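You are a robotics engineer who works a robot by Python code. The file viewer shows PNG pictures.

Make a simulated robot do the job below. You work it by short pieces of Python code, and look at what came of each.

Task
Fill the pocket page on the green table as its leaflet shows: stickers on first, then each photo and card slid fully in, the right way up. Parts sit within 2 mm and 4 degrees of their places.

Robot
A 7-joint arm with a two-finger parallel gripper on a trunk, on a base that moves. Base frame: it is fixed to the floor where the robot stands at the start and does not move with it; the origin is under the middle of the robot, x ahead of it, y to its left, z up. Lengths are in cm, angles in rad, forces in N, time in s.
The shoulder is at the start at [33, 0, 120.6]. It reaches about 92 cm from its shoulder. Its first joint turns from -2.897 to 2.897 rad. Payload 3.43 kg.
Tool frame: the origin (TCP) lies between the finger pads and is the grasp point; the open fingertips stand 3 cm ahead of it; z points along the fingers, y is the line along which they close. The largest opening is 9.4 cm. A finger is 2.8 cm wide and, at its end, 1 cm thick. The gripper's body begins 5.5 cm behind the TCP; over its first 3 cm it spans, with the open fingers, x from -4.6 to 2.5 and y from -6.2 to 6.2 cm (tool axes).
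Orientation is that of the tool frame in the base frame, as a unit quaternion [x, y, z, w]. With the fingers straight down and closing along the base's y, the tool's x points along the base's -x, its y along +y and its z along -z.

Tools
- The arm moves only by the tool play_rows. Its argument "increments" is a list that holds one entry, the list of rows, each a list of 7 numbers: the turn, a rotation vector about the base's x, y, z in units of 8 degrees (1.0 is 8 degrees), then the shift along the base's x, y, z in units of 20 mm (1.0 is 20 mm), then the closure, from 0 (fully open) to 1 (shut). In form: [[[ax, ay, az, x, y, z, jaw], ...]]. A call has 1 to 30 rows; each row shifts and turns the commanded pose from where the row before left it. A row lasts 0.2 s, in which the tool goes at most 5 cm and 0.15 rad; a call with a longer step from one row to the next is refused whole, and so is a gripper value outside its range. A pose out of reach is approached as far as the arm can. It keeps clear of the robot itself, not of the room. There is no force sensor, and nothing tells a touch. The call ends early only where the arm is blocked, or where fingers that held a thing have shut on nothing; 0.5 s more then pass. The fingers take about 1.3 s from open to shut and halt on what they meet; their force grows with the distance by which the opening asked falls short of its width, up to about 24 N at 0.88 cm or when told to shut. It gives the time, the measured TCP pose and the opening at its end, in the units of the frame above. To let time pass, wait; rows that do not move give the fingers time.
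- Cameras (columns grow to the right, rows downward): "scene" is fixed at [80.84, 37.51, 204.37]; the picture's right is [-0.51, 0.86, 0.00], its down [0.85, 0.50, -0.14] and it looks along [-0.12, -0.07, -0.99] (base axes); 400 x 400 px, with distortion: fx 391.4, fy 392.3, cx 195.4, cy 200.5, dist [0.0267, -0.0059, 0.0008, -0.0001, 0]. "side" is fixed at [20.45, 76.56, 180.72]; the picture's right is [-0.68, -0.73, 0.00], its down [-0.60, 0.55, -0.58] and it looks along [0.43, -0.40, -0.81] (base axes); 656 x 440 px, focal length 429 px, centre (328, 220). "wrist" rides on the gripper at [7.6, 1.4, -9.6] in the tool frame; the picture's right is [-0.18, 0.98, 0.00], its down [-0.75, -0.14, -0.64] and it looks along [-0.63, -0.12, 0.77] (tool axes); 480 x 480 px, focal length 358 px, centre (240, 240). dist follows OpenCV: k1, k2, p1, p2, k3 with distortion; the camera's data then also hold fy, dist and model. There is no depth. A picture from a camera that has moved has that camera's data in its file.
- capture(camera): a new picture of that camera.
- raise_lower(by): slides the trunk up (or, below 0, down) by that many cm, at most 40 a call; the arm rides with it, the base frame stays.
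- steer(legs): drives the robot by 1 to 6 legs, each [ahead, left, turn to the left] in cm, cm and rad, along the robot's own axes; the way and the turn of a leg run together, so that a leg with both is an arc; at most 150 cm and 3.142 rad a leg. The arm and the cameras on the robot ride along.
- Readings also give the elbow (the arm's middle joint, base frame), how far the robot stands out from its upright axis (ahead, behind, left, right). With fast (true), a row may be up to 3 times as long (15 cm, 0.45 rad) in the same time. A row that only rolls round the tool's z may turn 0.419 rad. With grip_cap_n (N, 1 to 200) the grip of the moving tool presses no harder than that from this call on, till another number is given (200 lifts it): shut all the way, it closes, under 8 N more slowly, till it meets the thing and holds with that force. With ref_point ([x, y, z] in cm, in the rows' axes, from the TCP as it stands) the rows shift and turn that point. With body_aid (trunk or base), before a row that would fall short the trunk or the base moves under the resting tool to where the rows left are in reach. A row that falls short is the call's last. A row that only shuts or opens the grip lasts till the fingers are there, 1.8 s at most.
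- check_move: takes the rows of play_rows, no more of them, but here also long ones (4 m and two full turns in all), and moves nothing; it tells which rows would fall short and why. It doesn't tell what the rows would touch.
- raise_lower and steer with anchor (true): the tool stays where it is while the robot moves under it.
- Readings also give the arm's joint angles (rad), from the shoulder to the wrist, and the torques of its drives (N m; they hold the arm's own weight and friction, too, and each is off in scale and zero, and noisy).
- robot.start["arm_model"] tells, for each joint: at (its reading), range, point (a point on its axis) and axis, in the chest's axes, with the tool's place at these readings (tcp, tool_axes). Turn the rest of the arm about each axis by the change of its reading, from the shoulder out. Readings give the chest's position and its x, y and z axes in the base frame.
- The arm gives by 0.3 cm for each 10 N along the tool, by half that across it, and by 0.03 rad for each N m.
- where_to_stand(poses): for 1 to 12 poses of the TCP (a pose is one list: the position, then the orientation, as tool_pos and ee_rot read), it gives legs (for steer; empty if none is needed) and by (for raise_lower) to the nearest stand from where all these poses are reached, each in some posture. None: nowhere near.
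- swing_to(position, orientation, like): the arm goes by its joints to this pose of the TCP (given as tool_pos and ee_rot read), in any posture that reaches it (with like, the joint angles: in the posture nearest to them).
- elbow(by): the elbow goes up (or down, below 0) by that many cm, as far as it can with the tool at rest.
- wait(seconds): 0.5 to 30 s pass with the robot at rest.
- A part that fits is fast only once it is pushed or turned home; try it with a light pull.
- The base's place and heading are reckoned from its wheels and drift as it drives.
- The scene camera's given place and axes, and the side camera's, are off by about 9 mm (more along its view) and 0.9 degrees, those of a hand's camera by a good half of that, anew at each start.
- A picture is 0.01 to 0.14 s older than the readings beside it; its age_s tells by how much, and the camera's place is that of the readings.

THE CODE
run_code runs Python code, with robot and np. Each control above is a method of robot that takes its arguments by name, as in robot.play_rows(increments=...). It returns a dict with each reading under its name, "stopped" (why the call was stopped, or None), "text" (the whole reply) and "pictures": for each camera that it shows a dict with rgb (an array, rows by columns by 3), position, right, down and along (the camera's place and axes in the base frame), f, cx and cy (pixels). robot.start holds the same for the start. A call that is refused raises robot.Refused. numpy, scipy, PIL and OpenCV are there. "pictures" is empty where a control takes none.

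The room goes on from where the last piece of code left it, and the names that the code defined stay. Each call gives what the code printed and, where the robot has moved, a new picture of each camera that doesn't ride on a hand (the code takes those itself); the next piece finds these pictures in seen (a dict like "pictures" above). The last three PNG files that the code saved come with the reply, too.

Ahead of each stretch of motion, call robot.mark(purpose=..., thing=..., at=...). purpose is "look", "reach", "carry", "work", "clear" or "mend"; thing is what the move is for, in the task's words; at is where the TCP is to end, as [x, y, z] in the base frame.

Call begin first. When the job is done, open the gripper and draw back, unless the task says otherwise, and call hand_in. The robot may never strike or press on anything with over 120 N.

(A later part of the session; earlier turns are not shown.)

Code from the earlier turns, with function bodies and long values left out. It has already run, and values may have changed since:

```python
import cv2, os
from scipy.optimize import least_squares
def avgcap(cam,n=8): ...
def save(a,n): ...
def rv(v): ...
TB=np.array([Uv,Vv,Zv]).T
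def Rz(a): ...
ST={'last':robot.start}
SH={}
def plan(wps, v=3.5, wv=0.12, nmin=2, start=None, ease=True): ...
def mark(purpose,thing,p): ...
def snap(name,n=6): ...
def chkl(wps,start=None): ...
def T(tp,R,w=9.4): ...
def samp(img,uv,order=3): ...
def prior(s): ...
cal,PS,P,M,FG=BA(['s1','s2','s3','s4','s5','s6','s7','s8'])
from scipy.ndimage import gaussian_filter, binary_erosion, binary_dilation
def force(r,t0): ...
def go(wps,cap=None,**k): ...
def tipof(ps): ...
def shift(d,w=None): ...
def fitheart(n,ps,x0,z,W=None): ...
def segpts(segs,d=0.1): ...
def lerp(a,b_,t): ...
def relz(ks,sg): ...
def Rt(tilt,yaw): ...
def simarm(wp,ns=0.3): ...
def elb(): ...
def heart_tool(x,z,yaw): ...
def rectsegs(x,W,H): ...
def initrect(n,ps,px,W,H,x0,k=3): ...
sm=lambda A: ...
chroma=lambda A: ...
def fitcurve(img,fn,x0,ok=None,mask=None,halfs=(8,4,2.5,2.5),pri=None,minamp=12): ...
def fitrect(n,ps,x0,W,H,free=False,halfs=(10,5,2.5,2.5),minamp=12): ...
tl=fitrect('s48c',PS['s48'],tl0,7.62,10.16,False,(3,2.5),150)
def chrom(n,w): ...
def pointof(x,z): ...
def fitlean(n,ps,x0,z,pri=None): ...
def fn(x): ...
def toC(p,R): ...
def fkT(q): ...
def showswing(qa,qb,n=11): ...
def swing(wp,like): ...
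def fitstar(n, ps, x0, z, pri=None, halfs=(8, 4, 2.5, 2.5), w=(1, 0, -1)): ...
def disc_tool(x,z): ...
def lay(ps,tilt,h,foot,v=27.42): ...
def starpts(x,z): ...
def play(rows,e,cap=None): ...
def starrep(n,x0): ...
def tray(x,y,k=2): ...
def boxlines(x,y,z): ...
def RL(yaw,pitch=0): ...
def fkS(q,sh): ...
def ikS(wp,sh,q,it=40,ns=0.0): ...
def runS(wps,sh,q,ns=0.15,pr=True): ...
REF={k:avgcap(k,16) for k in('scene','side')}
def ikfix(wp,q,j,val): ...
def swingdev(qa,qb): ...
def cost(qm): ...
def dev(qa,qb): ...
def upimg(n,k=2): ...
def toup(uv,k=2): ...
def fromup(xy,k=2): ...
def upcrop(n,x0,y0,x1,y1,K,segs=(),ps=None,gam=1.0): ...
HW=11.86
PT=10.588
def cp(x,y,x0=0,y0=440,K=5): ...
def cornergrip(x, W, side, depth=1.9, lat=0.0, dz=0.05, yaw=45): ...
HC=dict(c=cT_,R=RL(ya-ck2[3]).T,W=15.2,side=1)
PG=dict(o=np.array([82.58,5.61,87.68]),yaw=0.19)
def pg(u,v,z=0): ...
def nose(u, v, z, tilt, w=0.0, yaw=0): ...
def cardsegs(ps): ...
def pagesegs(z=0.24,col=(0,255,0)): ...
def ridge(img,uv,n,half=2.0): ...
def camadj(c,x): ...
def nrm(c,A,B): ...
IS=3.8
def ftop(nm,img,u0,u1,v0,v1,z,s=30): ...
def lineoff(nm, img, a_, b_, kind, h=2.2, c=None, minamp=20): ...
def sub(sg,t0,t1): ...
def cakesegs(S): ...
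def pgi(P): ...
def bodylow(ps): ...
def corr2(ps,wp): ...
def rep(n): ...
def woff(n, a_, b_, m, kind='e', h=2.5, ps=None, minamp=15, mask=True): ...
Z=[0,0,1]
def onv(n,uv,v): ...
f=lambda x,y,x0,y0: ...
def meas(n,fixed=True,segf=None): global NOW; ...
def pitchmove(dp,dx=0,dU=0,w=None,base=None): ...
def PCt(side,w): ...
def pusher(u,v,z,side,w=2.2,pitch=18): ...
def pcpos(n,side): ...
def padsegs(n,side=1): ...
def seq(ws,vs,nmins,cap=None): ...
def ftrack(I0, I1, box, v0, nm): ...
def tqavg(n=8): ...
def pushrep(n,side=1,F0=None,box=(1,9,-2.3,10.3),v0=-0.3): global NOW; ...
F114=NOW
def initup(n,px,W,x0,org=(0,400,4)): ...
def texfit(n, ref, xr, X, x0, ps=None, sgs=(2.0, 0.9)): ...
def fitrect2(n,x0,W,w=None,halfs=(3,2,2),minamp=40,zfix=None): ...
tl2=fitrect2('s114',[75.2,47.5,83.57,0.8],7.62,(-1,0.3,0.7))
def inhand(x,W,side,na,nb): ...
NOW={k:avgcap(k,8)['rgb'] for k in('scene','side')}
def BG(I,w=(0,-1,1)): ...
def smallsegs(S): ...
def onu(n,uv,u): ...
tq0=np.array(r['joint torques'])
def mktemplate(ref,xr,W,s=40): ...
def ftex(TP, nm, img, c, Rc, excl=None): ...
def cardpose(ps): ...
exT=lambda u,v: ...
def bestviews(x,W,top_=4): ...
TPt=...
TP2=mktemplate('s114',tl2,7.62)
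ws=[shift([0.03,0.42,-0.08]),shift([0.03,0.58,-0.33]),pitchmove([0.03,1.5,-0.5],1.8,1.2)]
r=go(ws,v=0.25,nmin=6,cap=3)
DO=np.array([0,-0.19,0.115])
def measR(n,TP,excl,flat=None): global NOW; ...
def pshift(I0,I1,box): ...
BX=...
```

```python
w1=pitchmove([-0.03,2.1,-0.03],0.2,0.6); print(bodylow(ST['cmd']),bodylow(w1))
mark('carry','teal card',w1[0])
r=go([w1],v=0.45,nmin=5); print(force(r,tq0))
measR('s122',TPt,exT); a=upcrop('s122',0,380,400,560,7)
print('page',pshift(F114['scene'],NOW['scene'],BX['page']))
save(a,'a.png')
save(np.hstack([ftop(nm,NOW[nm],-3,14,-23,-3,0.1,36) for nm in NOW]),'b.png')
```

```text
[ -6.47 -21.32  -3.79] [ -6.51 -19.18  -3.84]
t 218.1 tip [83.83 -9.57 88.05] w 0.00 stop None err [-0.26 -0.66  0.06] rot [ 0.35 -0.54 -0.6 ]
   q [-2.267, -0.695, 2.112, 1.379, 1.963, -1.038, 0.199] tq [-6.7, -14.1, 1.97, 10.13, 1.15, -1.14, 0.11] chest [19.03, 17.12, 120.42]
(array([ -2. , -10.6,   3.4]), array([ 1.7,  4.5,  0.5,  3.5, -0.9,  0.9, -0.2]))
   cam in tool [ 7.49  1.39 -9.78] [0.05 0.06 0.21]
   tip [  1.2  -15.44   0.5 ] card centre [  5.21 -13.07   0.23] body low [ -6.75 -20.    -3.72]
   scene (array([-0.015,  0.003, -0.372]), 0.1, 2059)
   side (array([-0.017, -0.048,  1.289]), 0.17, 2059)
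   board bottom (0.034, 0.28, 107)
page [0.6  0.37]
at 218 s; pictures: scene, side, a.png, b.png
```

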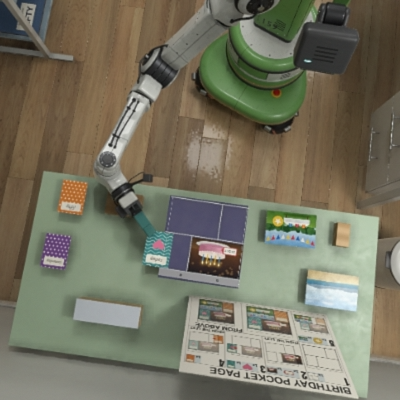

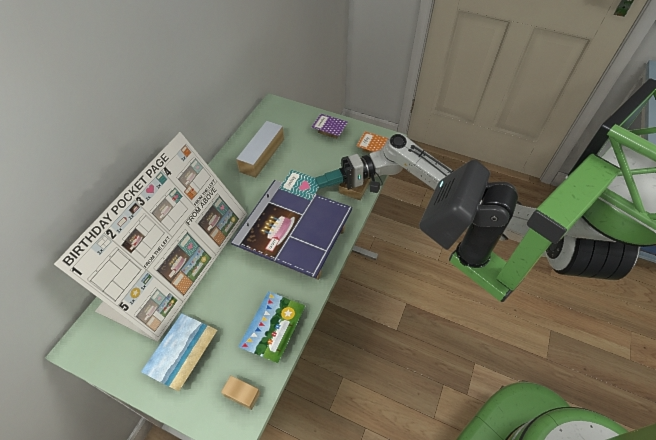

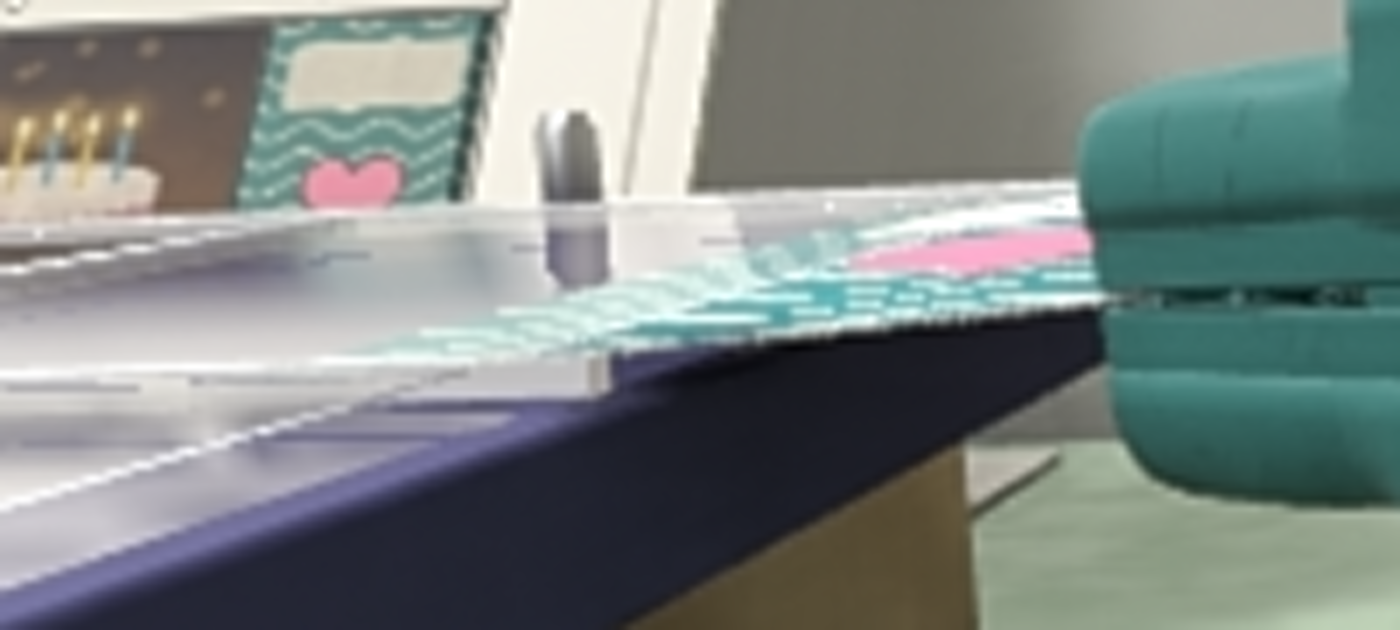

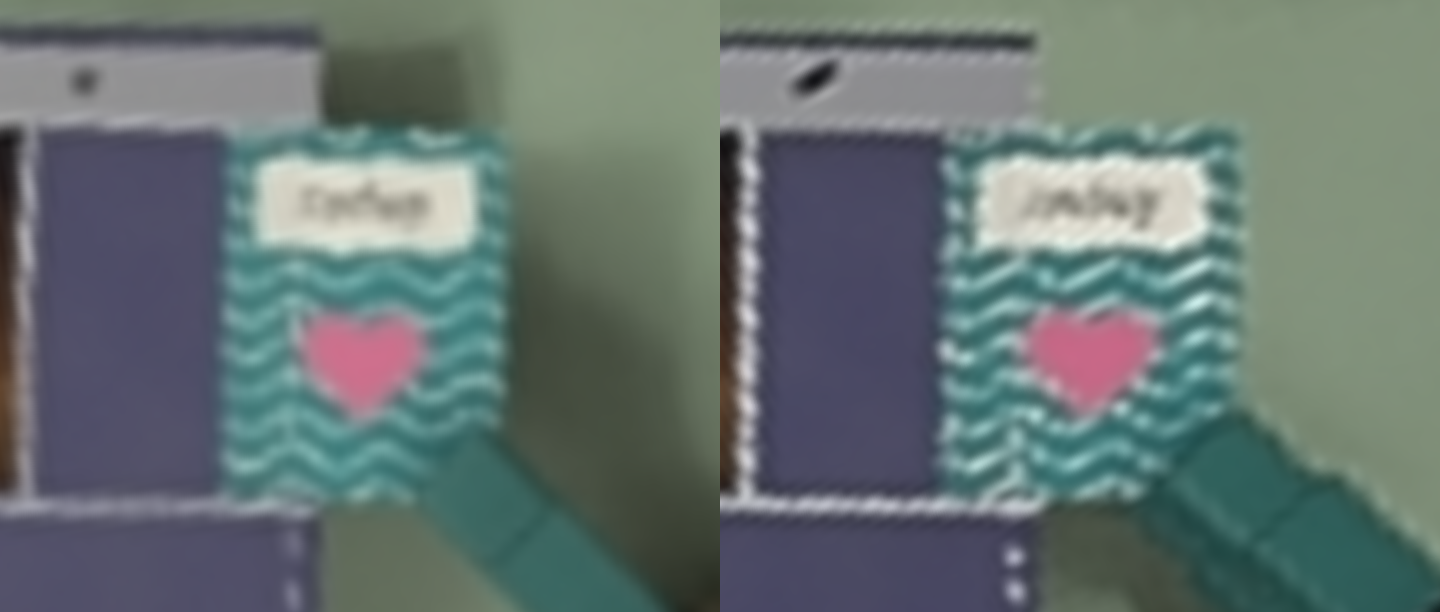

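```python
w1=shift([-0.08,-0.68,0.1])
mark('mend','teal card',w1[0])
r=go([w1],v=0.3,nmin=3); print(force(r,tq0))
r=go([shift([0,0,0],1.5)],nmin=1,cap=20); print(force(r,tq0))
measR('s123',TPt,exT); a=upcrop('s123',0,380,560,560,5)
print('page',pshift(F114['scene'],NOW['scene'],BX['page']))
def pagepose(I):
    for nm in I:
        print(nm,' bottom seam',lineoff(nm,I[nm],pg(-PT,HW-1,.13),pg(-PT,-HW+1,.13),'r',1.8),'inner',lineoff(nm,I[nm],pg(-PT+1,IS,.13),pg(-1,IS,.13),'r'),'cake',ftrack(F114[nm],I[nm],(1,9,-2.8,10.2),0,nm),'right edge',lineoff(nm,I[nm],pg(-PT+1,-HW,0),pg(-1,-HW,0),'e'))
pagepose(F114); pagepose(NOW)
save(a,'a.png')
save(np.hstack([ftop('scene',I['scene'],-14,15,-21,14,0.1,22) for I in (F114,NOW)]),'b.png')
```

```text
t 218.9 tip [83.98 -9.61 88.01] w 0.00 stop None err [-0.02 -0.02 -0.08] rot [ 0.39 -0.46 -0.37]
   q [-2.272, -0.702, 2.117, 1.365, 1.972, -1.047, 0.195] tq [-2.7, -17.93, 5.85, 7.99, 0.48, -0.18, 0.01] chest [18.99, 17.1, 120.41]
(array([-0.4, -2.7,  2.1]), array([-1.6,  1.5,  2.5,  1.1, -1.6, -0.8, -2.2]))
t 219.7 tip [83.91 -9.46 87.92] w 1.50 stop None err [-0.07  0.11 -0.14] rot [-0.09 -0.    0.2 ]
   q [-2.276, -0.709, 2.112, 1.365, 1.969, -1.051, 0.201] tq [-0.29, -17.85, 7.32, 8.41, 0.7, 0.52, 0.23] chest [19.0, 17.09, 120.41]
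(array([-0.6, -0.1,  0. ]), array([ 1.5,  6.1,  1.4,  2.3, -0.1,  1. ,  2.2]))
   cam in tool [ 7.55  1.44 -9.69] [-0.04 -0.01  0.24]
   tip [  1.29 -15.3    0.43] card centre [  5.26 -12.88   0.11] body low [ -6.64 -20.01  -3.68]
   scene (array([ 0.034, -0.087, -0.792]), 0.11, 2059)
   side (array([-0.124,  0.024, -2.427]), 0.18, 2059)
   board bottom (-0.042, -0.21, 129)
page [0.47 0.28]
scene  bottom seam (-0.002, 0.28, 211) inner (-0.155, 1.13, 83) cake (array([0., 0., 0.]), 0.0) right edge (-0.069, 0.42, 63)
side  bottom seam (-0.006, 0.36, 215) inner (-0.189, 0.58, 83) cake (array([0., 0., 0.]), 0.0) right edge (0.09, -0.34, 58)
scene  bottom seam (-0.007, -0.32, 215) inner (0.162, -0.11, 83) cake (array([ 0.055,  0.192, -0.878]), 0.04) right edge (-0.112, 0.33, 69)
side  bottom seam (-0.006, -0.29, 215) inner (0.14, -0.21, 83) cake (array([ 0.054,  0.191, -0.802]), 0.03) right edge (-0.091, 0.59, 46)
at 220 s; pictures: scene, side, a.png, b.png
```

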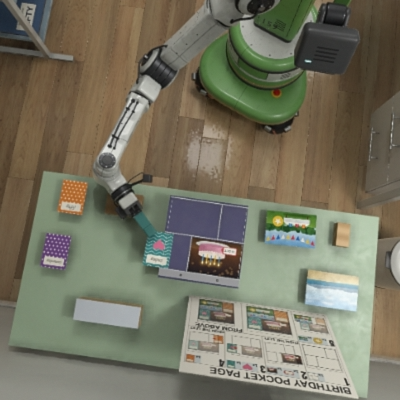

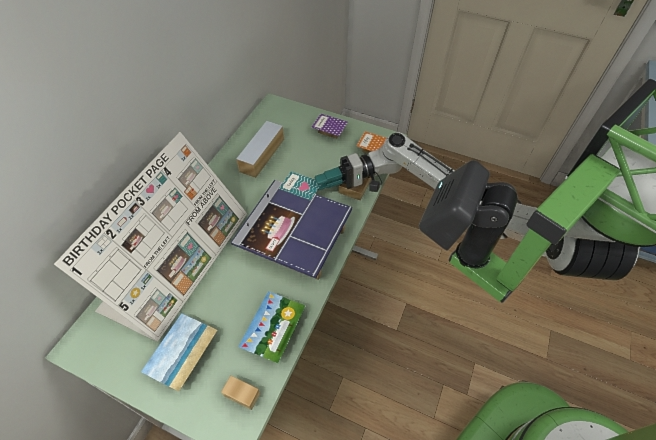

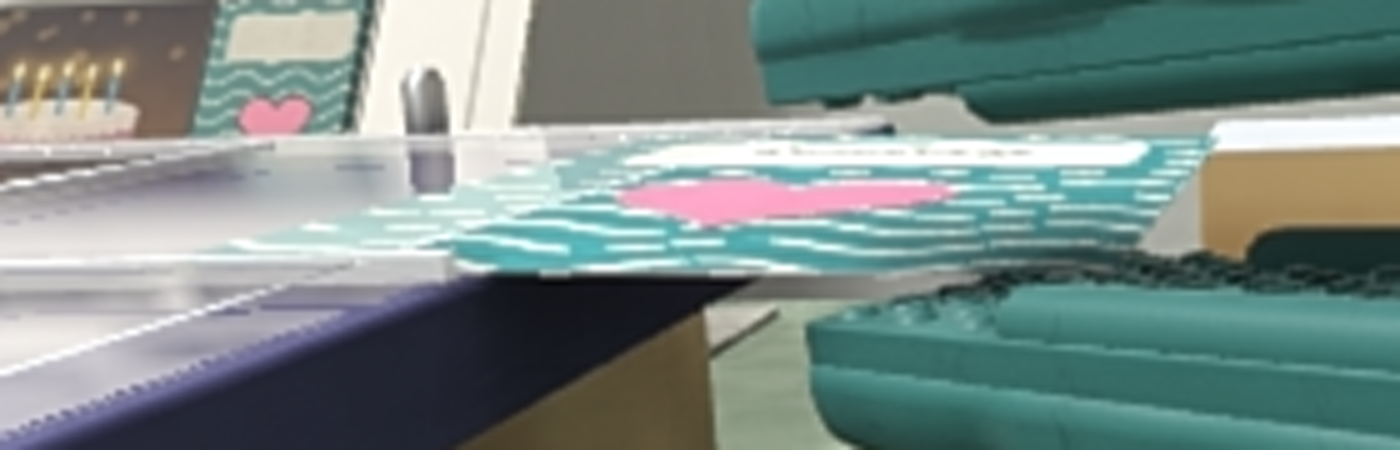

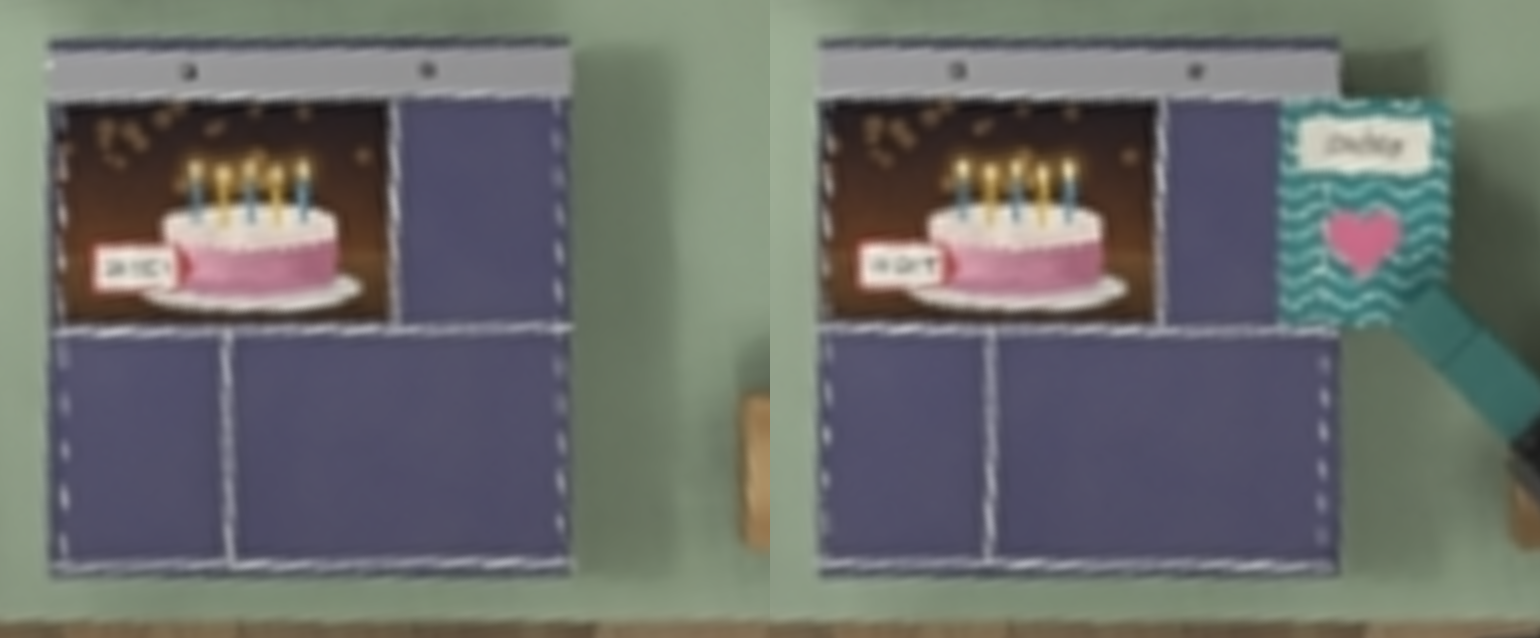

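```python
r=go([shift([0,0,0],2.3)],nmin=1)
s=snap('s124',8); PS['s124']=prior(s)
save(np.vstack([upcrop(n,0,380,560,560,5) for n in('s123','s124')]),'a.png')
def pusherR(u,v,z,pitch=18,w=2.3): p,R,w=pusher(u,v,z,-1,w,pitch); return (p-DO,R,w)
ws=[pusherR(2.5,-17.0,0.9,13),pusherR(5.0,-17.5,-0.5)]
rows,e=plan(ws,v=1.0,wv=0.06,nmin=6); p_,R_=ST['cmd'][:2]
for rw in rows:
    p_=p_+TB.T@np.array(rw[3:6])*2; R_=rv(TB.T@np.radians(8*np.array(rw[:3])))@R_; print(pgi(p_+DO+R_@PCt(-1,2.3)).round(2),bodylow((p_+DO,R_))[2],pgi(p_+DO+R_@[0,-1.15,1.2]).round(2))
```

```text
t 220.5 tip [84.04 -9.48 87.88] w 2.31 stop None err [ 0.05  0.09 -0.17] rot [-0.07  0.17  0.02]
   q [-2.278, -0.71, 2.114, 1.36, 1.972, -1.052, 0.197] tq [-0.03, -18.57, 7.14, 7.98, 0.62, 0.41, 0.17] chest [19.0, 17.08, 120.41]
   cam in tool [ 7.5   1.42 -9.93] [-0.16  0.13  0.09]
[  0.68 -14.82   1.49] -3.47 [  0.24 -17.35  -0.53]
[  1.07 -15.58   1.37] -3.27 [  0.57 -18.13  -0.6 ]
[  1.61 -16.33   1.2 ] -3.09 [  1.04 -18.91  -0.72]
[  2.26 -16.88   0.98] -2.95 [  1.63 -19.5   -0.87]
[  2.98 -17.17   0.7 ] -2.92 [  2.3  -19.83  -1.08]
[  3.75 -17.37   0.27] -3.07 [  3.03 -20.06  -1.44]
[  4.47 -17.48  -0.17] -3.28 [  3.72 -20.19  -1.82]
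[  5.  -17.5  -0.5] -3.45 [  4.24 -20.24  -2.12]
at 221 s; pictures: scene, side, a.png
```

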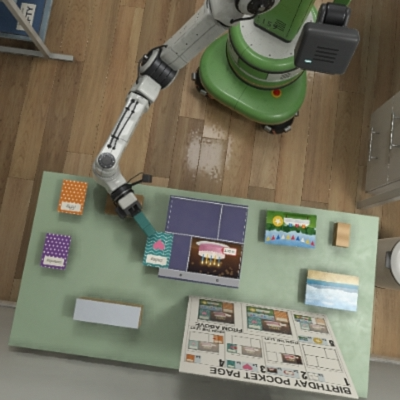

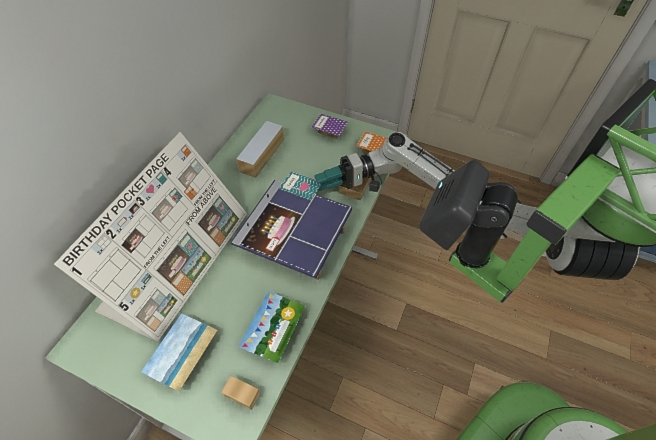

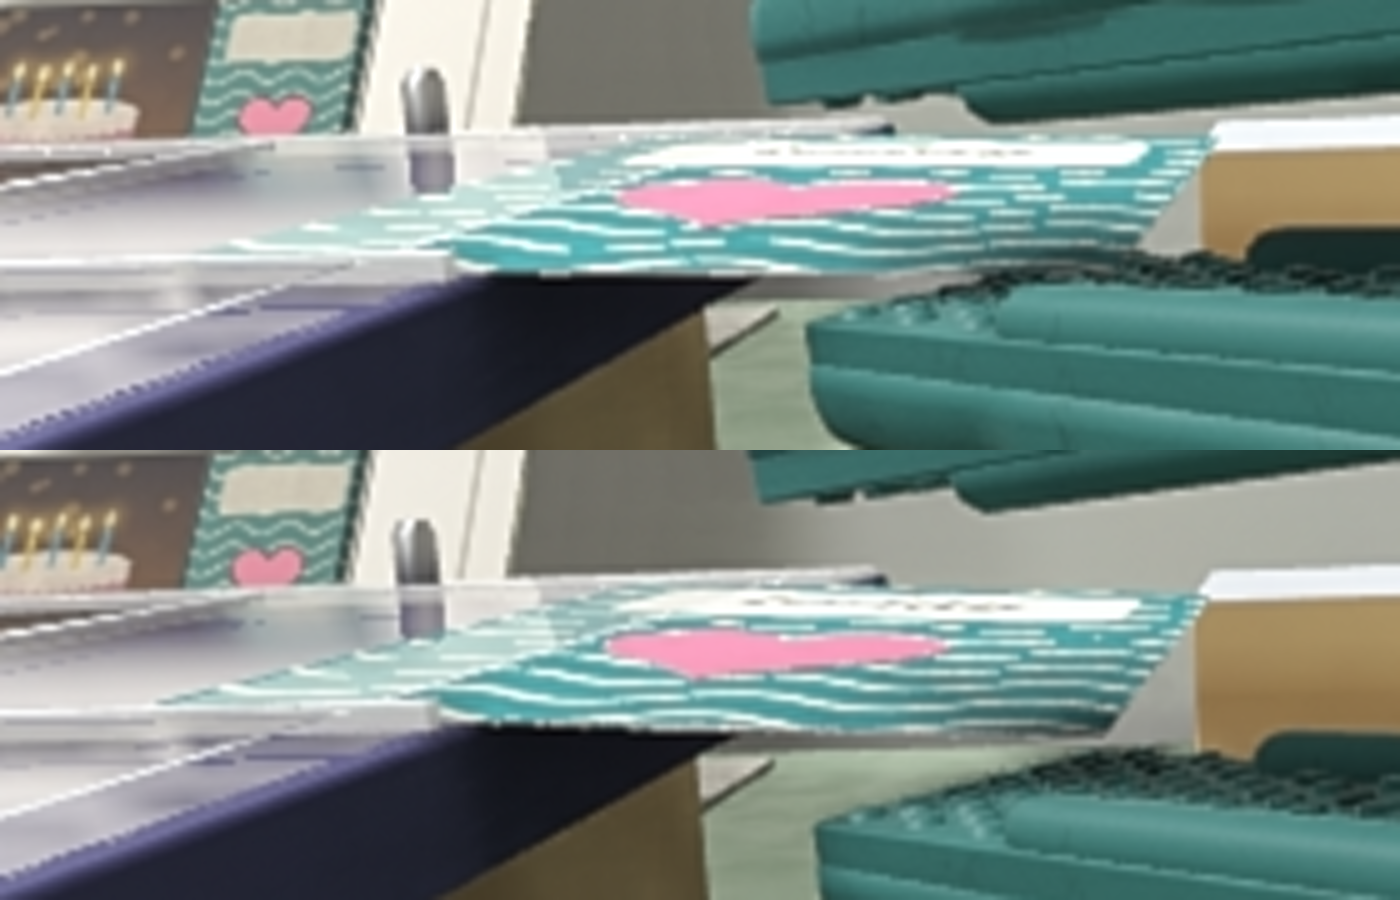

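```python
NOW={k:avgcap(k,6)['rgb'] for k in('scene','side')}; F124=NOW
w3=pusherR(5.2,-12.7,-0.35)
mark('work','teal card',w3[0])
r=go([ws[0],pusherR(5.2,-17.4,-0.58)],v=1.0,wv=0.06,nmin=6); tq0=np.array(r['joint torques'])
s=snap('s125',6); PS['s125']=prior(s)
r=go([pusherR(5.2,-15.3,-0.52)],v=0.6,nmin=4); f_=force(r,tq0); print(f_)
if abs(f_[0][1])<3:
    r=go([w3],v=0.6,nmin=4); print(force(r,tq0))
s=snap('s126',10); PS['s126']=prior(s); print('corner',pcpos('s126',-1)+DO)
NOW={k:avgcap(k,6)['rgb'] for k in('scene','side')}
exH=lambda u,v:((np.abs(u+1.6)<2.3)&(np.abs(v)<2.4))
for nm in NOW: print(nm,ftex(TPt,nm,NOW[nm],pg(PT/2,pcpos('s126',-1)[1]+DO[1]+3.81,0),Rz(PG['yaw']),exH))
save(np.vstack([upcrop(n,0,300,560,520,5) for n in('s125','s126')]),'a.png')
save(np.hstack([ftop(nm,NOW[nm],-3,14,-20,0,0.1,36) for nm in NOW]),'b.png')
```

```text
t 222.7 tip [ 88.49 -12.81  85.8 ] w 2.31 stop None err [-0.06  0.05 -0.11] rot [ 0.03 -0.09 -0.08]
   q [-2.436, -0.908, 2.093, 1.11, 1.915, -1.051, 0.283] tq [-0.42, -23.05, 7.8, 7.21, 0.45, 0.5, 0.13] chest [19.01, 17.08, 120.4]
   cam in tool [ 7.53  1.26 -9.83] [0.03 0.04 0.21]
t 224.0 tip [ 88.45 -10.74  85.9 ] w 2.31 stop None err [-0.1   0.03 -0.07] rot [ 0.02 -0.12 -0.24]
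   q [-2.417, -0.881, 2.056, 1.194, 1.883, -1.004, 0.337] tq [-0.49, -21.81, 8.11, 7.1, 0.31, 0.46, 0.14] chest [19.0, 17.08, 120.41]
(array([-0. ,  0.1,  0.5]), array([-0.5,  2.9,  2.4,  0.4, -0.6, -0.2,  0.2]))
t 225.6 tip [88.37 -8.3  86.  ] w 2.31 stop None err [-0.17 -0.14 -0.14] rot [ 0.02 -0.12 -0.24]
   q [-2.4, -0.843, 2.028, 1.3, 1.817, -0.958, 0.417] tq [-0.87, -20.77, 7.83, 7.3, 0.27, 0.5, 0.16] chest [18.91, 17.32, 120.62]
(array([-1. , -0.5,  1.3]), array([ 0.1,  4.9,  2.8,  1.5, -0.8,  0.1,  0.6]))
   cam in tool [ 7.52  1.46 -9.66] [-0.06  0.2   0.3 ]
corner [  5.103 -12.821  -0.388]
scene (array([-0.046,  0.334,  0.715]), 0.12, 2237)
side (array([-0.103,  0.309,  0.181]), 0.21, 2237)
at 226 s; pictures: scene, side, a.png, b.png
```

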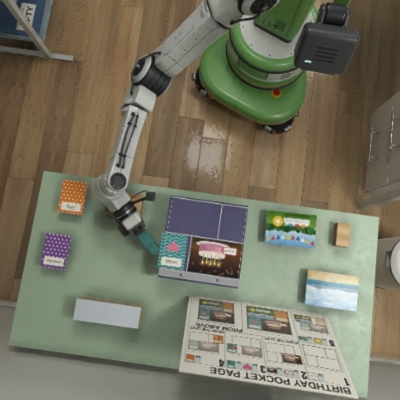

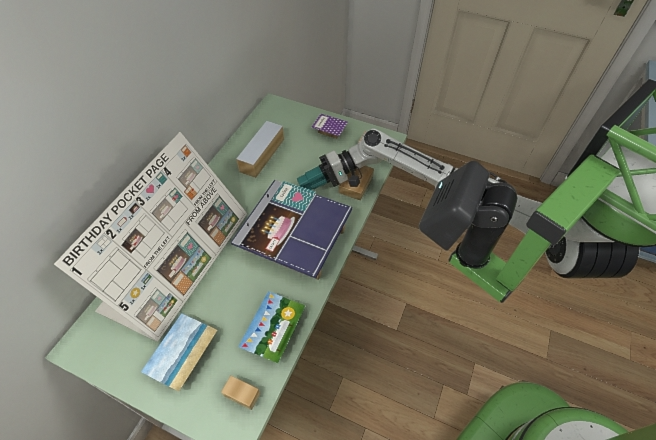

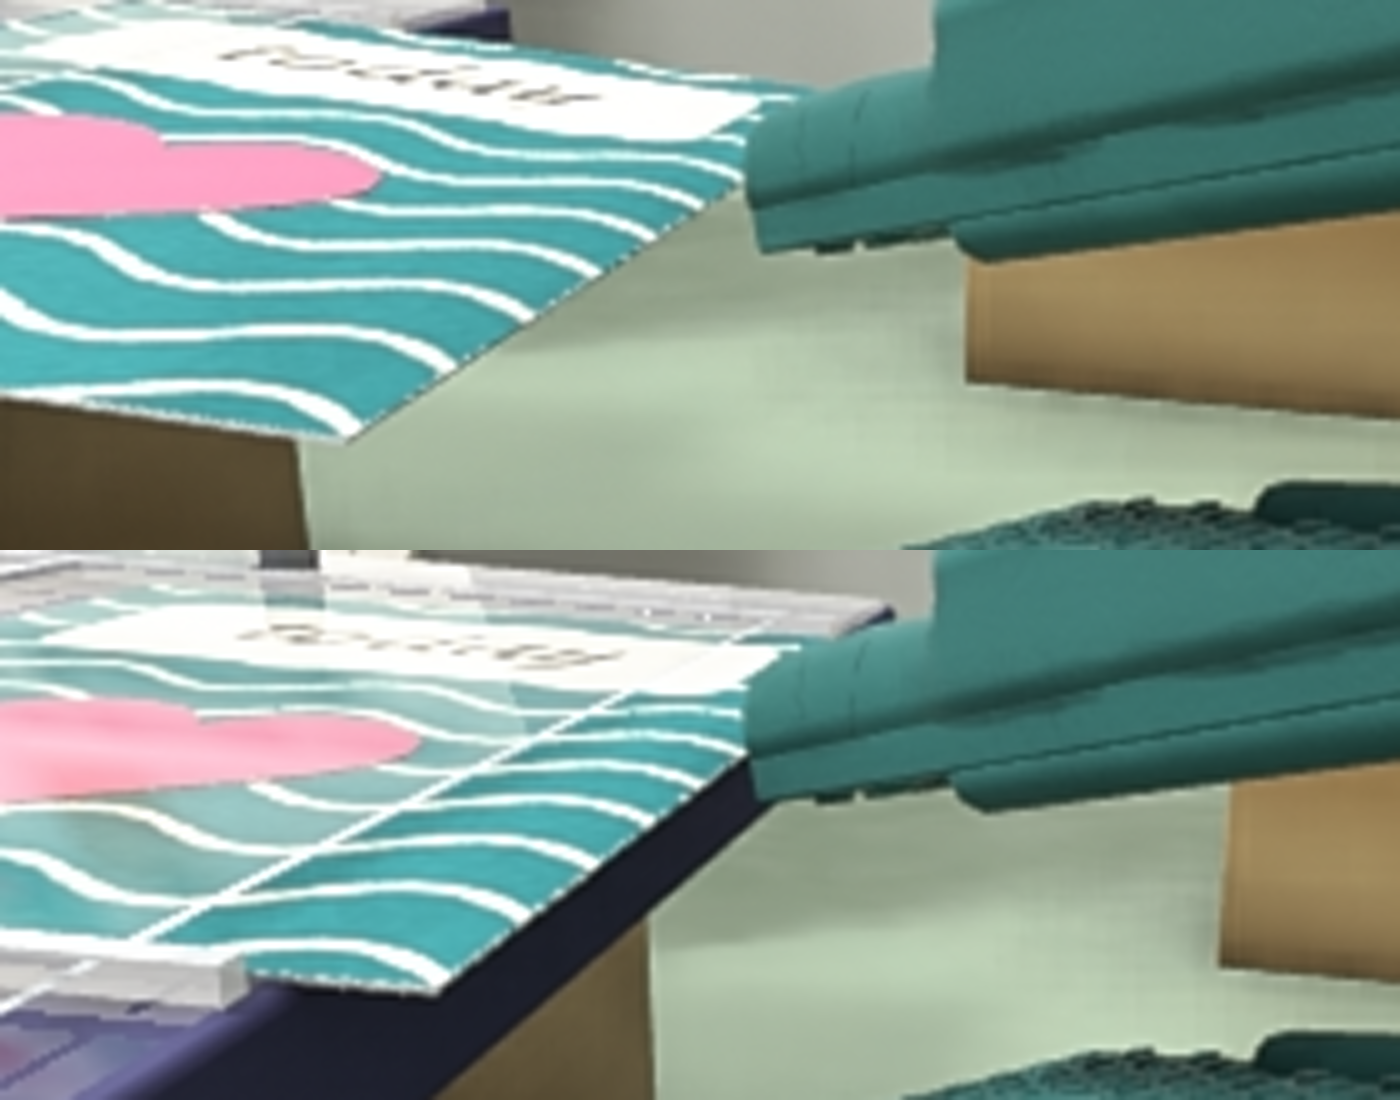

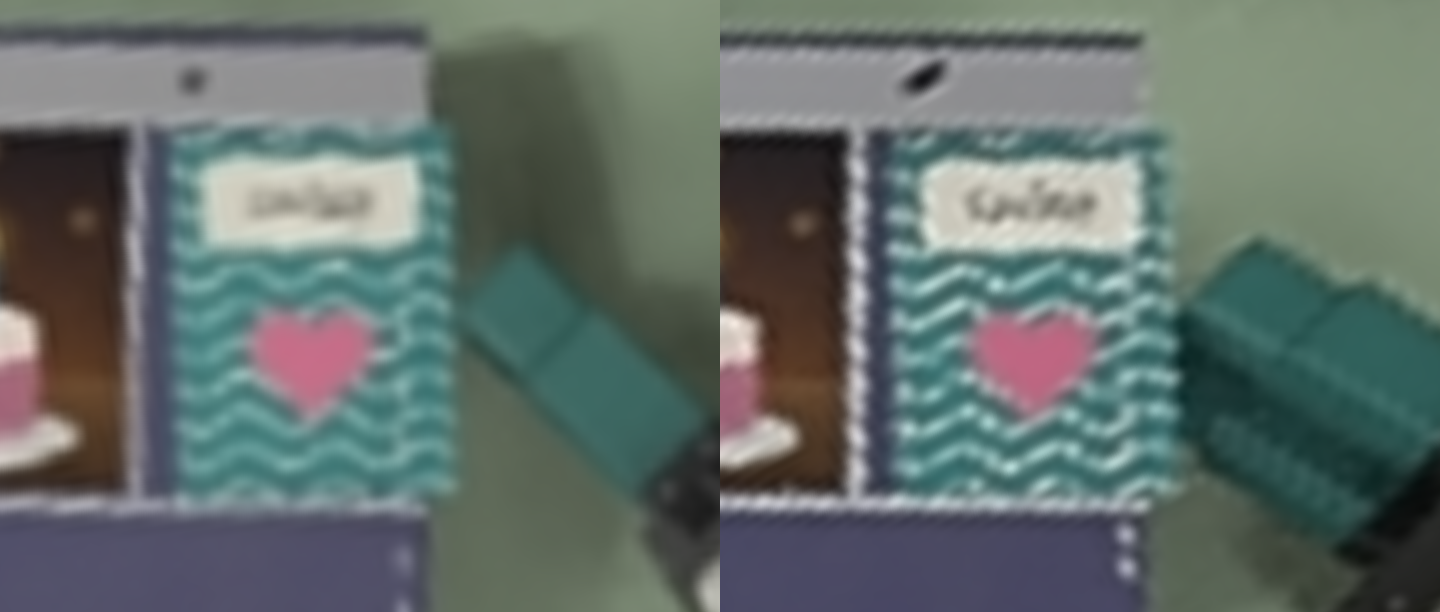

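```python
F126=NOW
w3=pusherR(5.25,-12.1,-0.01)
mark('work','teal card',w3[0])
r=go([pusherR(5.22,-12.6,-0.05),w3],v=0.2,nmin=4); tq1=np.array(r['joint torques'])
def pushrepR(n,F0,box,v0):
    global NOW
    s=snap(n,10); PS[n]=prior(s); print('corner',pcpos(n,-1)+DO)
    NOW={k:avgcap(k,6)['rgb'] for k in('scene','side')}
    for nm in NOW: print(nm,ftrack(F0[nm],NOW[nm],box,v0,nm))
pushrepR('s127',F126,(1,9.5,-10.5,-5.8),0.5)
save(np.hstack([upcrop(n,250,350,350,430,14) for n in('s126','s127')]),'a.png')
```

```text
t 227.1 tip [88.52 -7.59 86.29] w 2.31 stop None err [-0.07 -0.03 -0.19] rot [ 0.02 -0.12 -0.24]
   q [-2.395, -0.841, 2.016, 1.328, 1.805, -0.946, 0.442] tq [0.2, -19.89, 7.77, 7.6, 0.09, 0.72, 0.17] chest [18.91, 17.32, 120.63]
   cam in tool [ 7.62  1.41 -9.69] [-0.07  0.12  0.24]
corner [  5.184 -12.11   -0.083]
scene (array([-0.012,  0.472,  0.03 ]), 0.06)
side (array([-0.016,  0.486, -0.289]), 0.17)
at 227 s; pictures: scene, side, a.png
```

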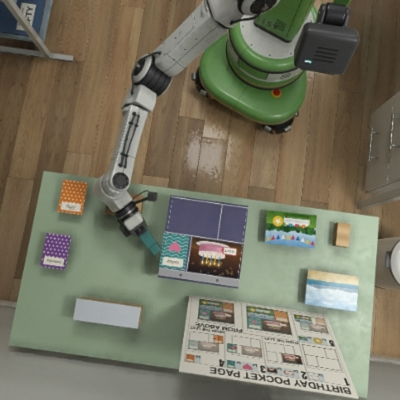

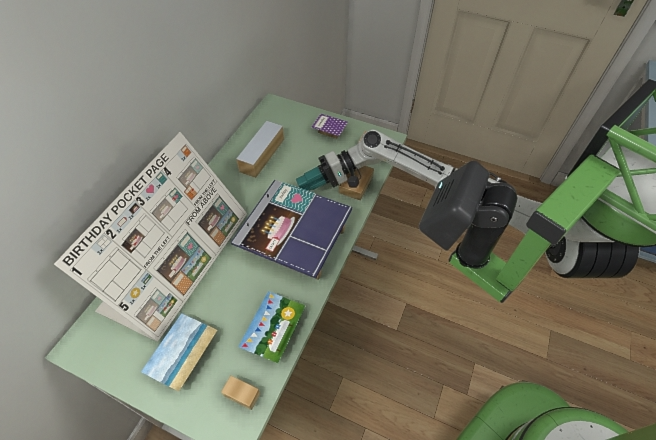

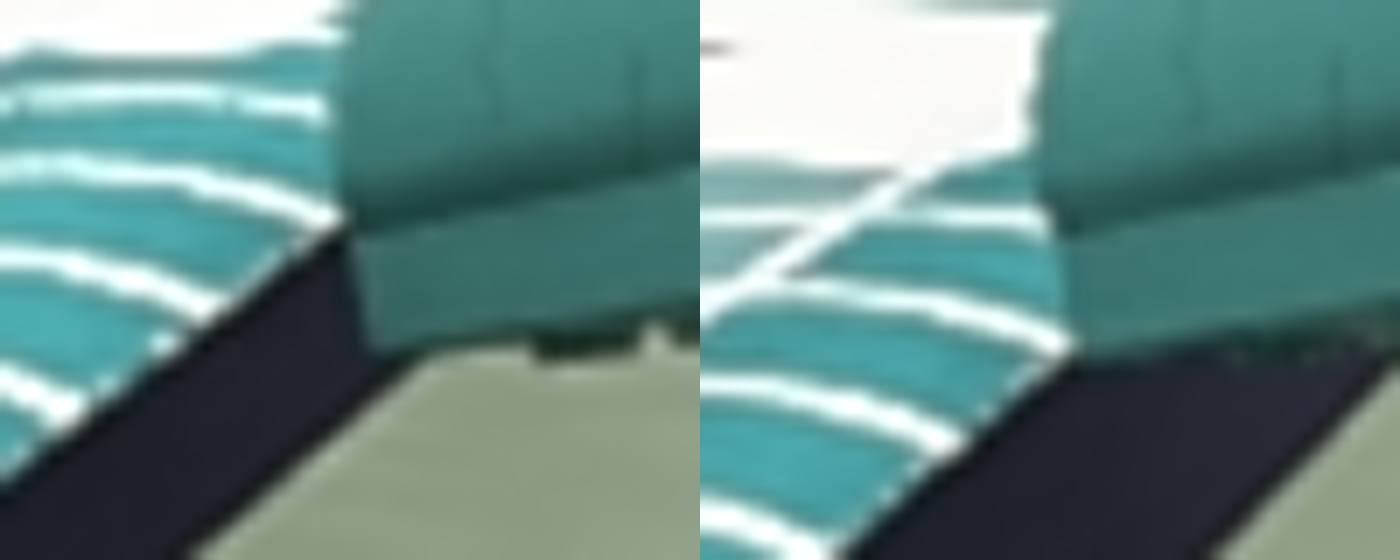

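```python
F127=NOW
w3=pusherR(5.25,-11.78,0.015)
r=go([w3],v=0.15,nmin=3); print(force(r,tq1))
pushrepR('s128',F127,(1,9.5,-10.5,-5.5),0.25)
save(np.hstack([upcrop(n,250,350,350,430,14) for n in('s127','s128')]),'a.png')
```

```text
t 228.1 tip [88.41 -7.36 86.37] w 2.34 stop None err [-0.18 -0.12 -0.14] rot [ 0.07 -0.04 -0.17]
   q [-2.393, -0.838, 2.012, 1.337, 1.799, -0.941, 0.449] tq [-0.54, -18.98, 7.33, 7.8, 0.17, 0.43, 0.15] chest [18.91, 17.31, 120.63]
(array([ 0.5, -1.1,  0.5]), array([-0.4,  0.8,  0.8,  0.1, -0.3, -0.2, -0.4]))
   cam in tool [ 7.44  1.37 -9.57] [-0.22 -0.05  0.18]
corner [  5.173 -11.903  -0.037]
scene (array([-0.003,  0.288, -0.092]), 0.04)
side (array([ 0.004,  0.26 , -0.423]), 0.17)
at 228 s; pictures: scene, side, a.png
```

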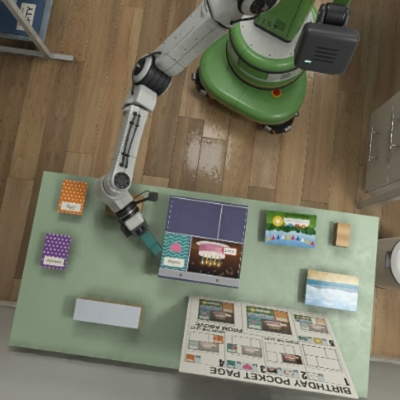

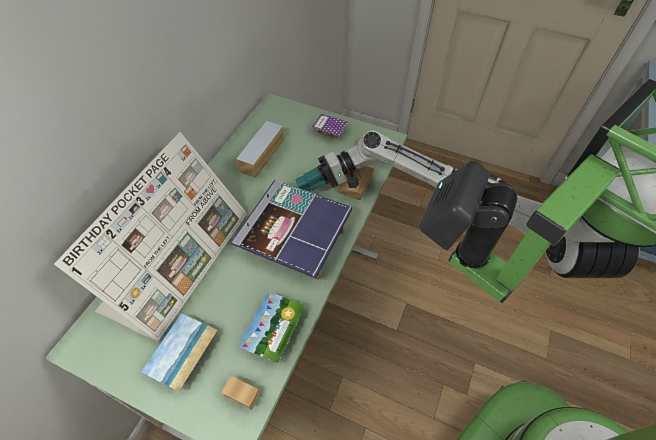

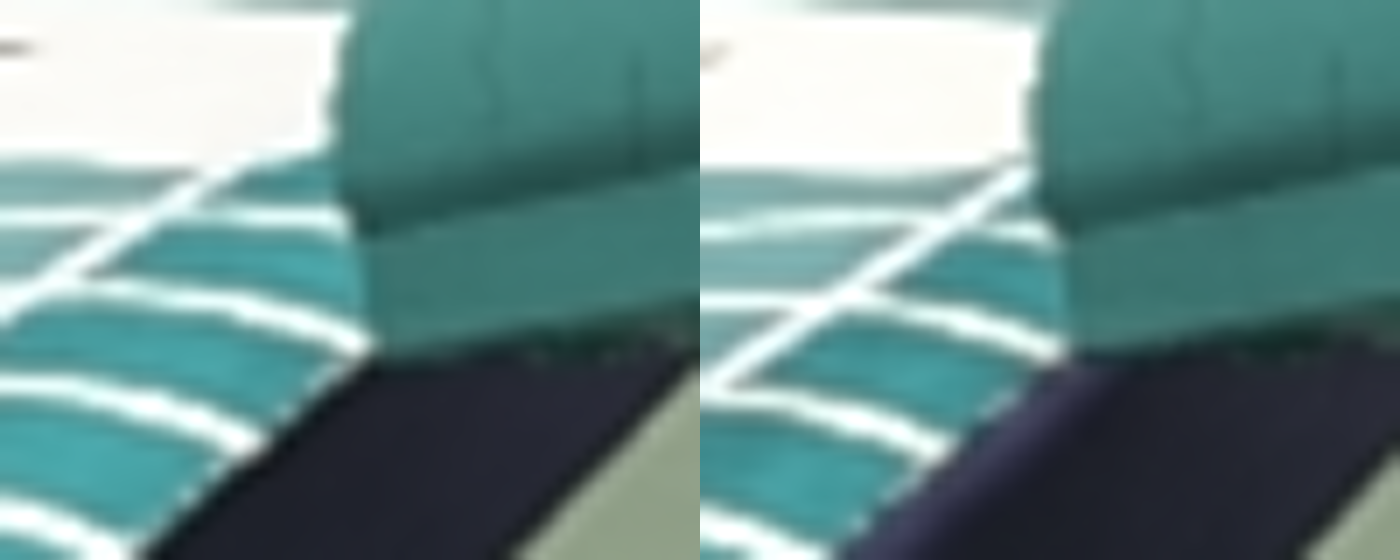

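```python
w3=pusherR(5.25,-11.42,0.025)
r=go([w3],v=0.15,nmin=3); print(force(r,tq1))
pushrepR('s129',F127,(1,9.5,-10.5,-5.5),0.55)
for nm in NOW: print(nm,'cake',ftrack(F127[nm],NOW[nm],(1,9,-2.8,10.2),0,nm))
save(np.hstack([upcrop(n,250,350,350,430,14) for n in('s128','s129')]),'a.png')
save(np.hstack([ftop(nm,NOW[nm],-3,14,-20,0,0.1,36) for nm in NOW]),'b.png')
```

```text
t 229.1 tip [88.64 -6.87 86.48] w 2.35 stop None err [ 0.06  0.01 -0.04] rot [ 0.15 -0.09 -0.16]
   q [-2.395, -0.836, 2.007, 1.346, 1.792, -0.932, 0.457] tq [-0.22, -19.08, 7.9, 6.86, 0.01, 0.4, 0.11] chest [18.91, 17.33, 120.63]
(array([1. , 0. , 0.7]), array([-2. ,  1.1,  2.6, -1.9, -0. , -1. , -1.2]))
   cam in tool [ 7.59  1.45 -9.75] [-0.1   0.02  0.02]
corner [  5.305 -11.43    0.099]
scene (array([-0.045,  0.545, -1.113]), 0.05)
side (array([-0.039,  0.529, -1.33 ]), 0.13)
scene cake (array([-0.007,  0.006,  0.029]), 0.01)
side cake (array([-0.004,  0.007, -0.   ]), 0.01)
at 229 s; pictures: scene, side, a.png, b.png
```

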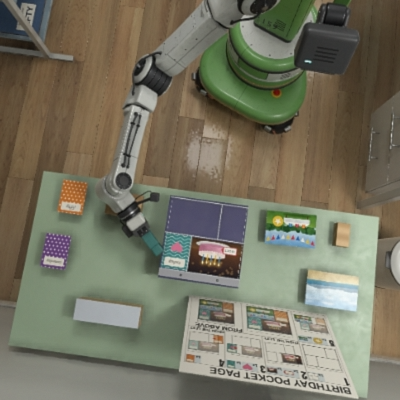

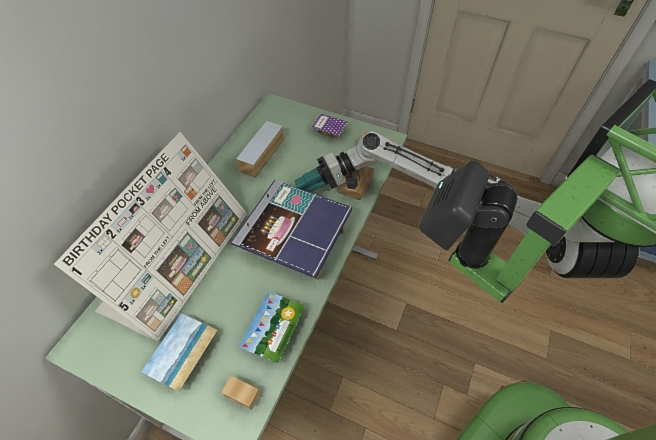

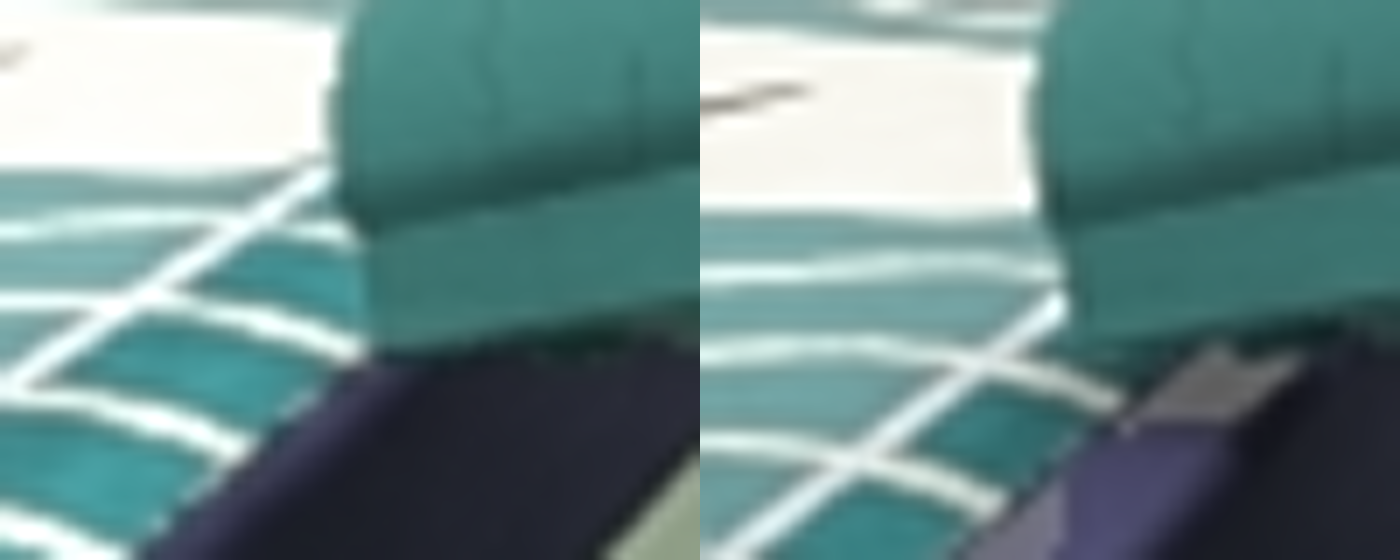

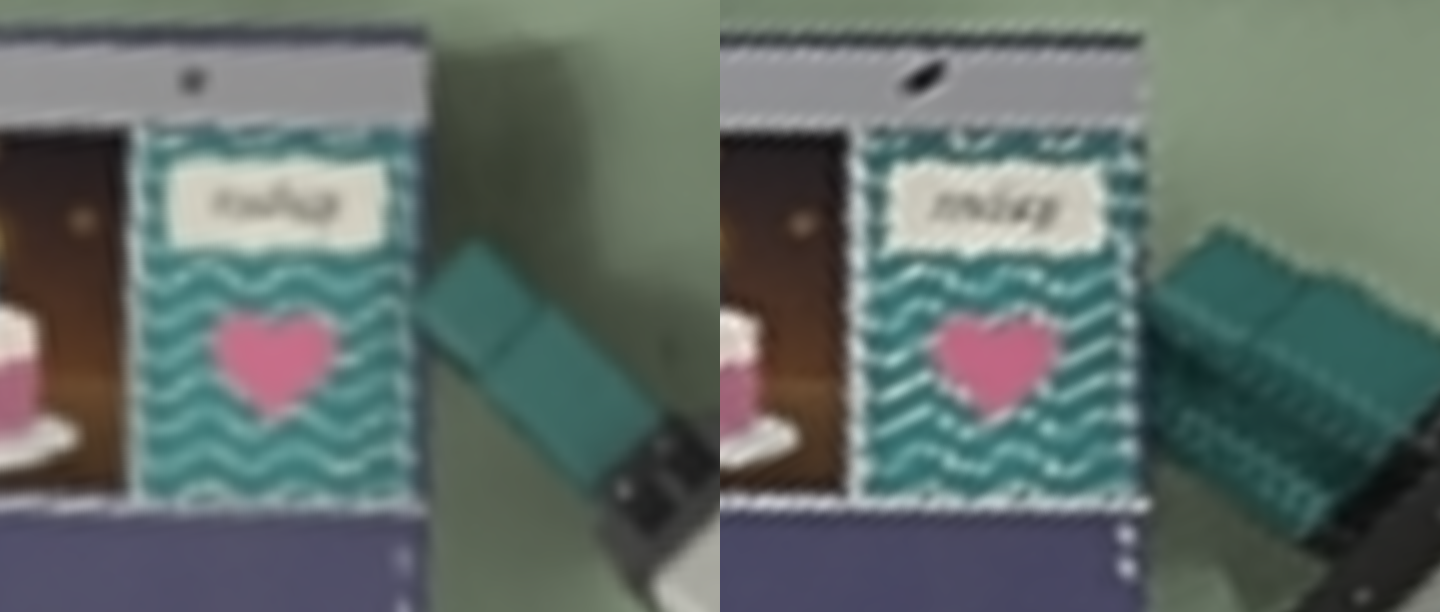

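```python
F129=NOW
w3=pusherR(5.25,-11.76,-0.03)
mark('work','teal card',w3[0])
r=go([w3],v=0.15,nmin=3); print(force(r,tq1))
pushrepR('s130',F129,(1,9.5,-10.3,-4.8),0)
w3=pusherR(5.25,-11.48,-0.05)
r=go([w3],v=0.15,nmin=3); print(force(r,tq1))
pushrepR('s131',F129,(1,9.5,-10.3,-4.8),0)
for nm in NOW: print(nm,'cake',ftrack(F129[nm],NOW[nm],(1,9,-2.8,10.2),0,nm))
save(np.hstack([upcrop(n,250,350,350,430,14) for n in('s130','s131')]),'a.png')
E1=[pusherR(5,-13.2,0.3),T([82,-14,91],RL(36,20),2.2),T([72,-23,93],RL(0,16),1.8),T([67.5,-29.5,91],RL(-45,8),1.8),T([69,-31,84],RL(-45,0),1.8),T([72,-34,83.6],RL(-45),1.6)]
F1=[T([70.5,-33,91],RL(-45),0),T([70,-5,93],RL(-45),0),T([71,20,92.5],RL(-45),0),T([73.3,25,90],RL(-45),0),T([73.3,23.5,87.8],RL(-45),0),T([73.3,19,87.7],RL(-45),0),T([77,18,86.4],RL(-45,18),0)]
chkl(E1+F1); simarm(E1+F1,0.1)
```

```text
t 230.0 tip [88.55 -7.26 86.27] w 2.33 stop None err [-0.04 -0.04 -0.19] rot [ 0.24 -0.07 -0.27]
   q [-2.395, -0.838, 2.012, 1.335, 1.801, -0.939, 0.449] tq [-0.57, -19.76, 7.5, 6.67, 0.05, 0.34, 0.08] chest [18.91, 17.32, 120.63]
(array([ 0.9, -0.3,  1. ]), array([-2.3, -1.4,  1.6, -2.7,  0.3, -1.2, -1.8]))
   cam in tool [ 7.5   1.5  -9.92] [-0.12  0.11  0.05]
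corner [  5.207 -11.865  -0.034]
scene (array([ 0.001, -0.016, -0.039]), 0.03)
side (array([ 0.005, -0.009, -0.027]), 0.02)
t 230.9 tip [88.6  -7.1  86.51] w 2.33 stop None err [ 0.02 -0.16  0.07] rot [ 0.2  -0.13 -0.18]
   q [-2.391, -0.834, 2.007, 1.344, 1.796, -0.934, 0.454] tq [-1.36, -18.09, 6.77, 6.41, -0.03, 0.22, 0.07] chest [18.9, 17.31, 120.63]
(array([-0.2, -1.4,  2.8]), array([-2.1,  0.7,  2.6, -2.6,  0.5, -1. , -2. ]))
   cam in tool [ 7.66  1.19 -9.7 ] [-0.07 -0.09  0.17]
corner [  5.207 -11.646  -0.013]
scene (array([-0.006,  0.001, -0.039]), 0.02)
side (array([-0.003, -0.005, -0.02 ]), 0.02)
scene cake (array([-0.001, -0.001, -0.008]), 0.0)
side cake (array([-0.   , -0.004,  0.007]), 0.01)
every row is in reach
   sim [-2.38 -0.89  1.97  1.29  1.88 -0.93  0.41] 0.0 elbow [ 39. -17.  98.] wrist [ 73. -25.  94.] J5end [ 72. -21. 100.]
   sim [-2.07 -0.85  1.86  1.67  1.65 -0.89  0.74] 0.0 elbow [ 31. -19.  97.] wrist [ 64. -27.  99.] J5end [ 63. -23. 104.]
   sim [-1.55 -0.48  1.64  2.11  0.83 -0.81  1.32] 0.0 elbow [21. -9. 88.] wrist [ 49. -23.  99.] J5end [ 50. -17. 101.]
   sim [-1.27  0.26  1.57  1.99 -0.24 -0.55  1.54] 0.0 elbow [33. 14. 85.] wrist [ 51. -13.  94.] J5end [56. -9. 94.]
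   sim [-1.23  0.26  1.61  1.69 -0.14 -0.11  1.45] 0.0 elbow [33. 13. 85.] wrist [ 52. -14.  84.] J5end [ 57. -10.  85.]
   sim [-0.81  0.28  1.21  1.56 -0.07 -0.09  1.38] 0.0 elbow [36. 10. 85.] wrist [ 55. -17.  84.] J5end [ 60. -13.  85.]
   sim [-0.92  0.29  1.29  1.81 -0.13 -0.31  1.42] 0.0 elbow [36. 11. 85.] wrist [ 54. -16.  91.] J5end [ 58. -12.  92.]
   sim [-1.79  0.95  1.97  2.05 -0.54  0.02  1.26] 0.0 elbow [32. 37. 98.] wrist [53. 12. 93.] J5end [58. 16. 95.]
   sim [-1.92  1.4   2.08  1.71 -0.43  0.67  0.82] 0.0 elbow [ 29.  45. 113.] wrist [54. 37. 93.] J5end [58. 40. 97.]
   sim [-1.9   1.32  2.    1.51 -0.24  0.78  0.64] 0.0 elbow [ 30.  44. 110.] wrist [57. 42. 90.] J5end [59. 44. 95.]
   sim [-1.92  1.23  1.96  1.52 -0.1   0.75  0.59] 0.0 elbow [ 29.  43. 107.] wrist [57. 40. 88.] J5end [59. 43. 93.]
   sim [-1.93  1.17  1.95  1.64 -0.03  0.62  0.57] 0.0 elbow [ 29.  42. 105.] wrist [57. 36. 88.] J5end [59. 38. 93.]
   sim [-1.74  1.42  2.01  1.7   0.    0.34  0.35] 0.0 elbow [ 36.  43. 113.] wrist [61. 34. 94.] J5end [64. 34. 99.]
at 231 s; pictures: scene, side, a.png
```

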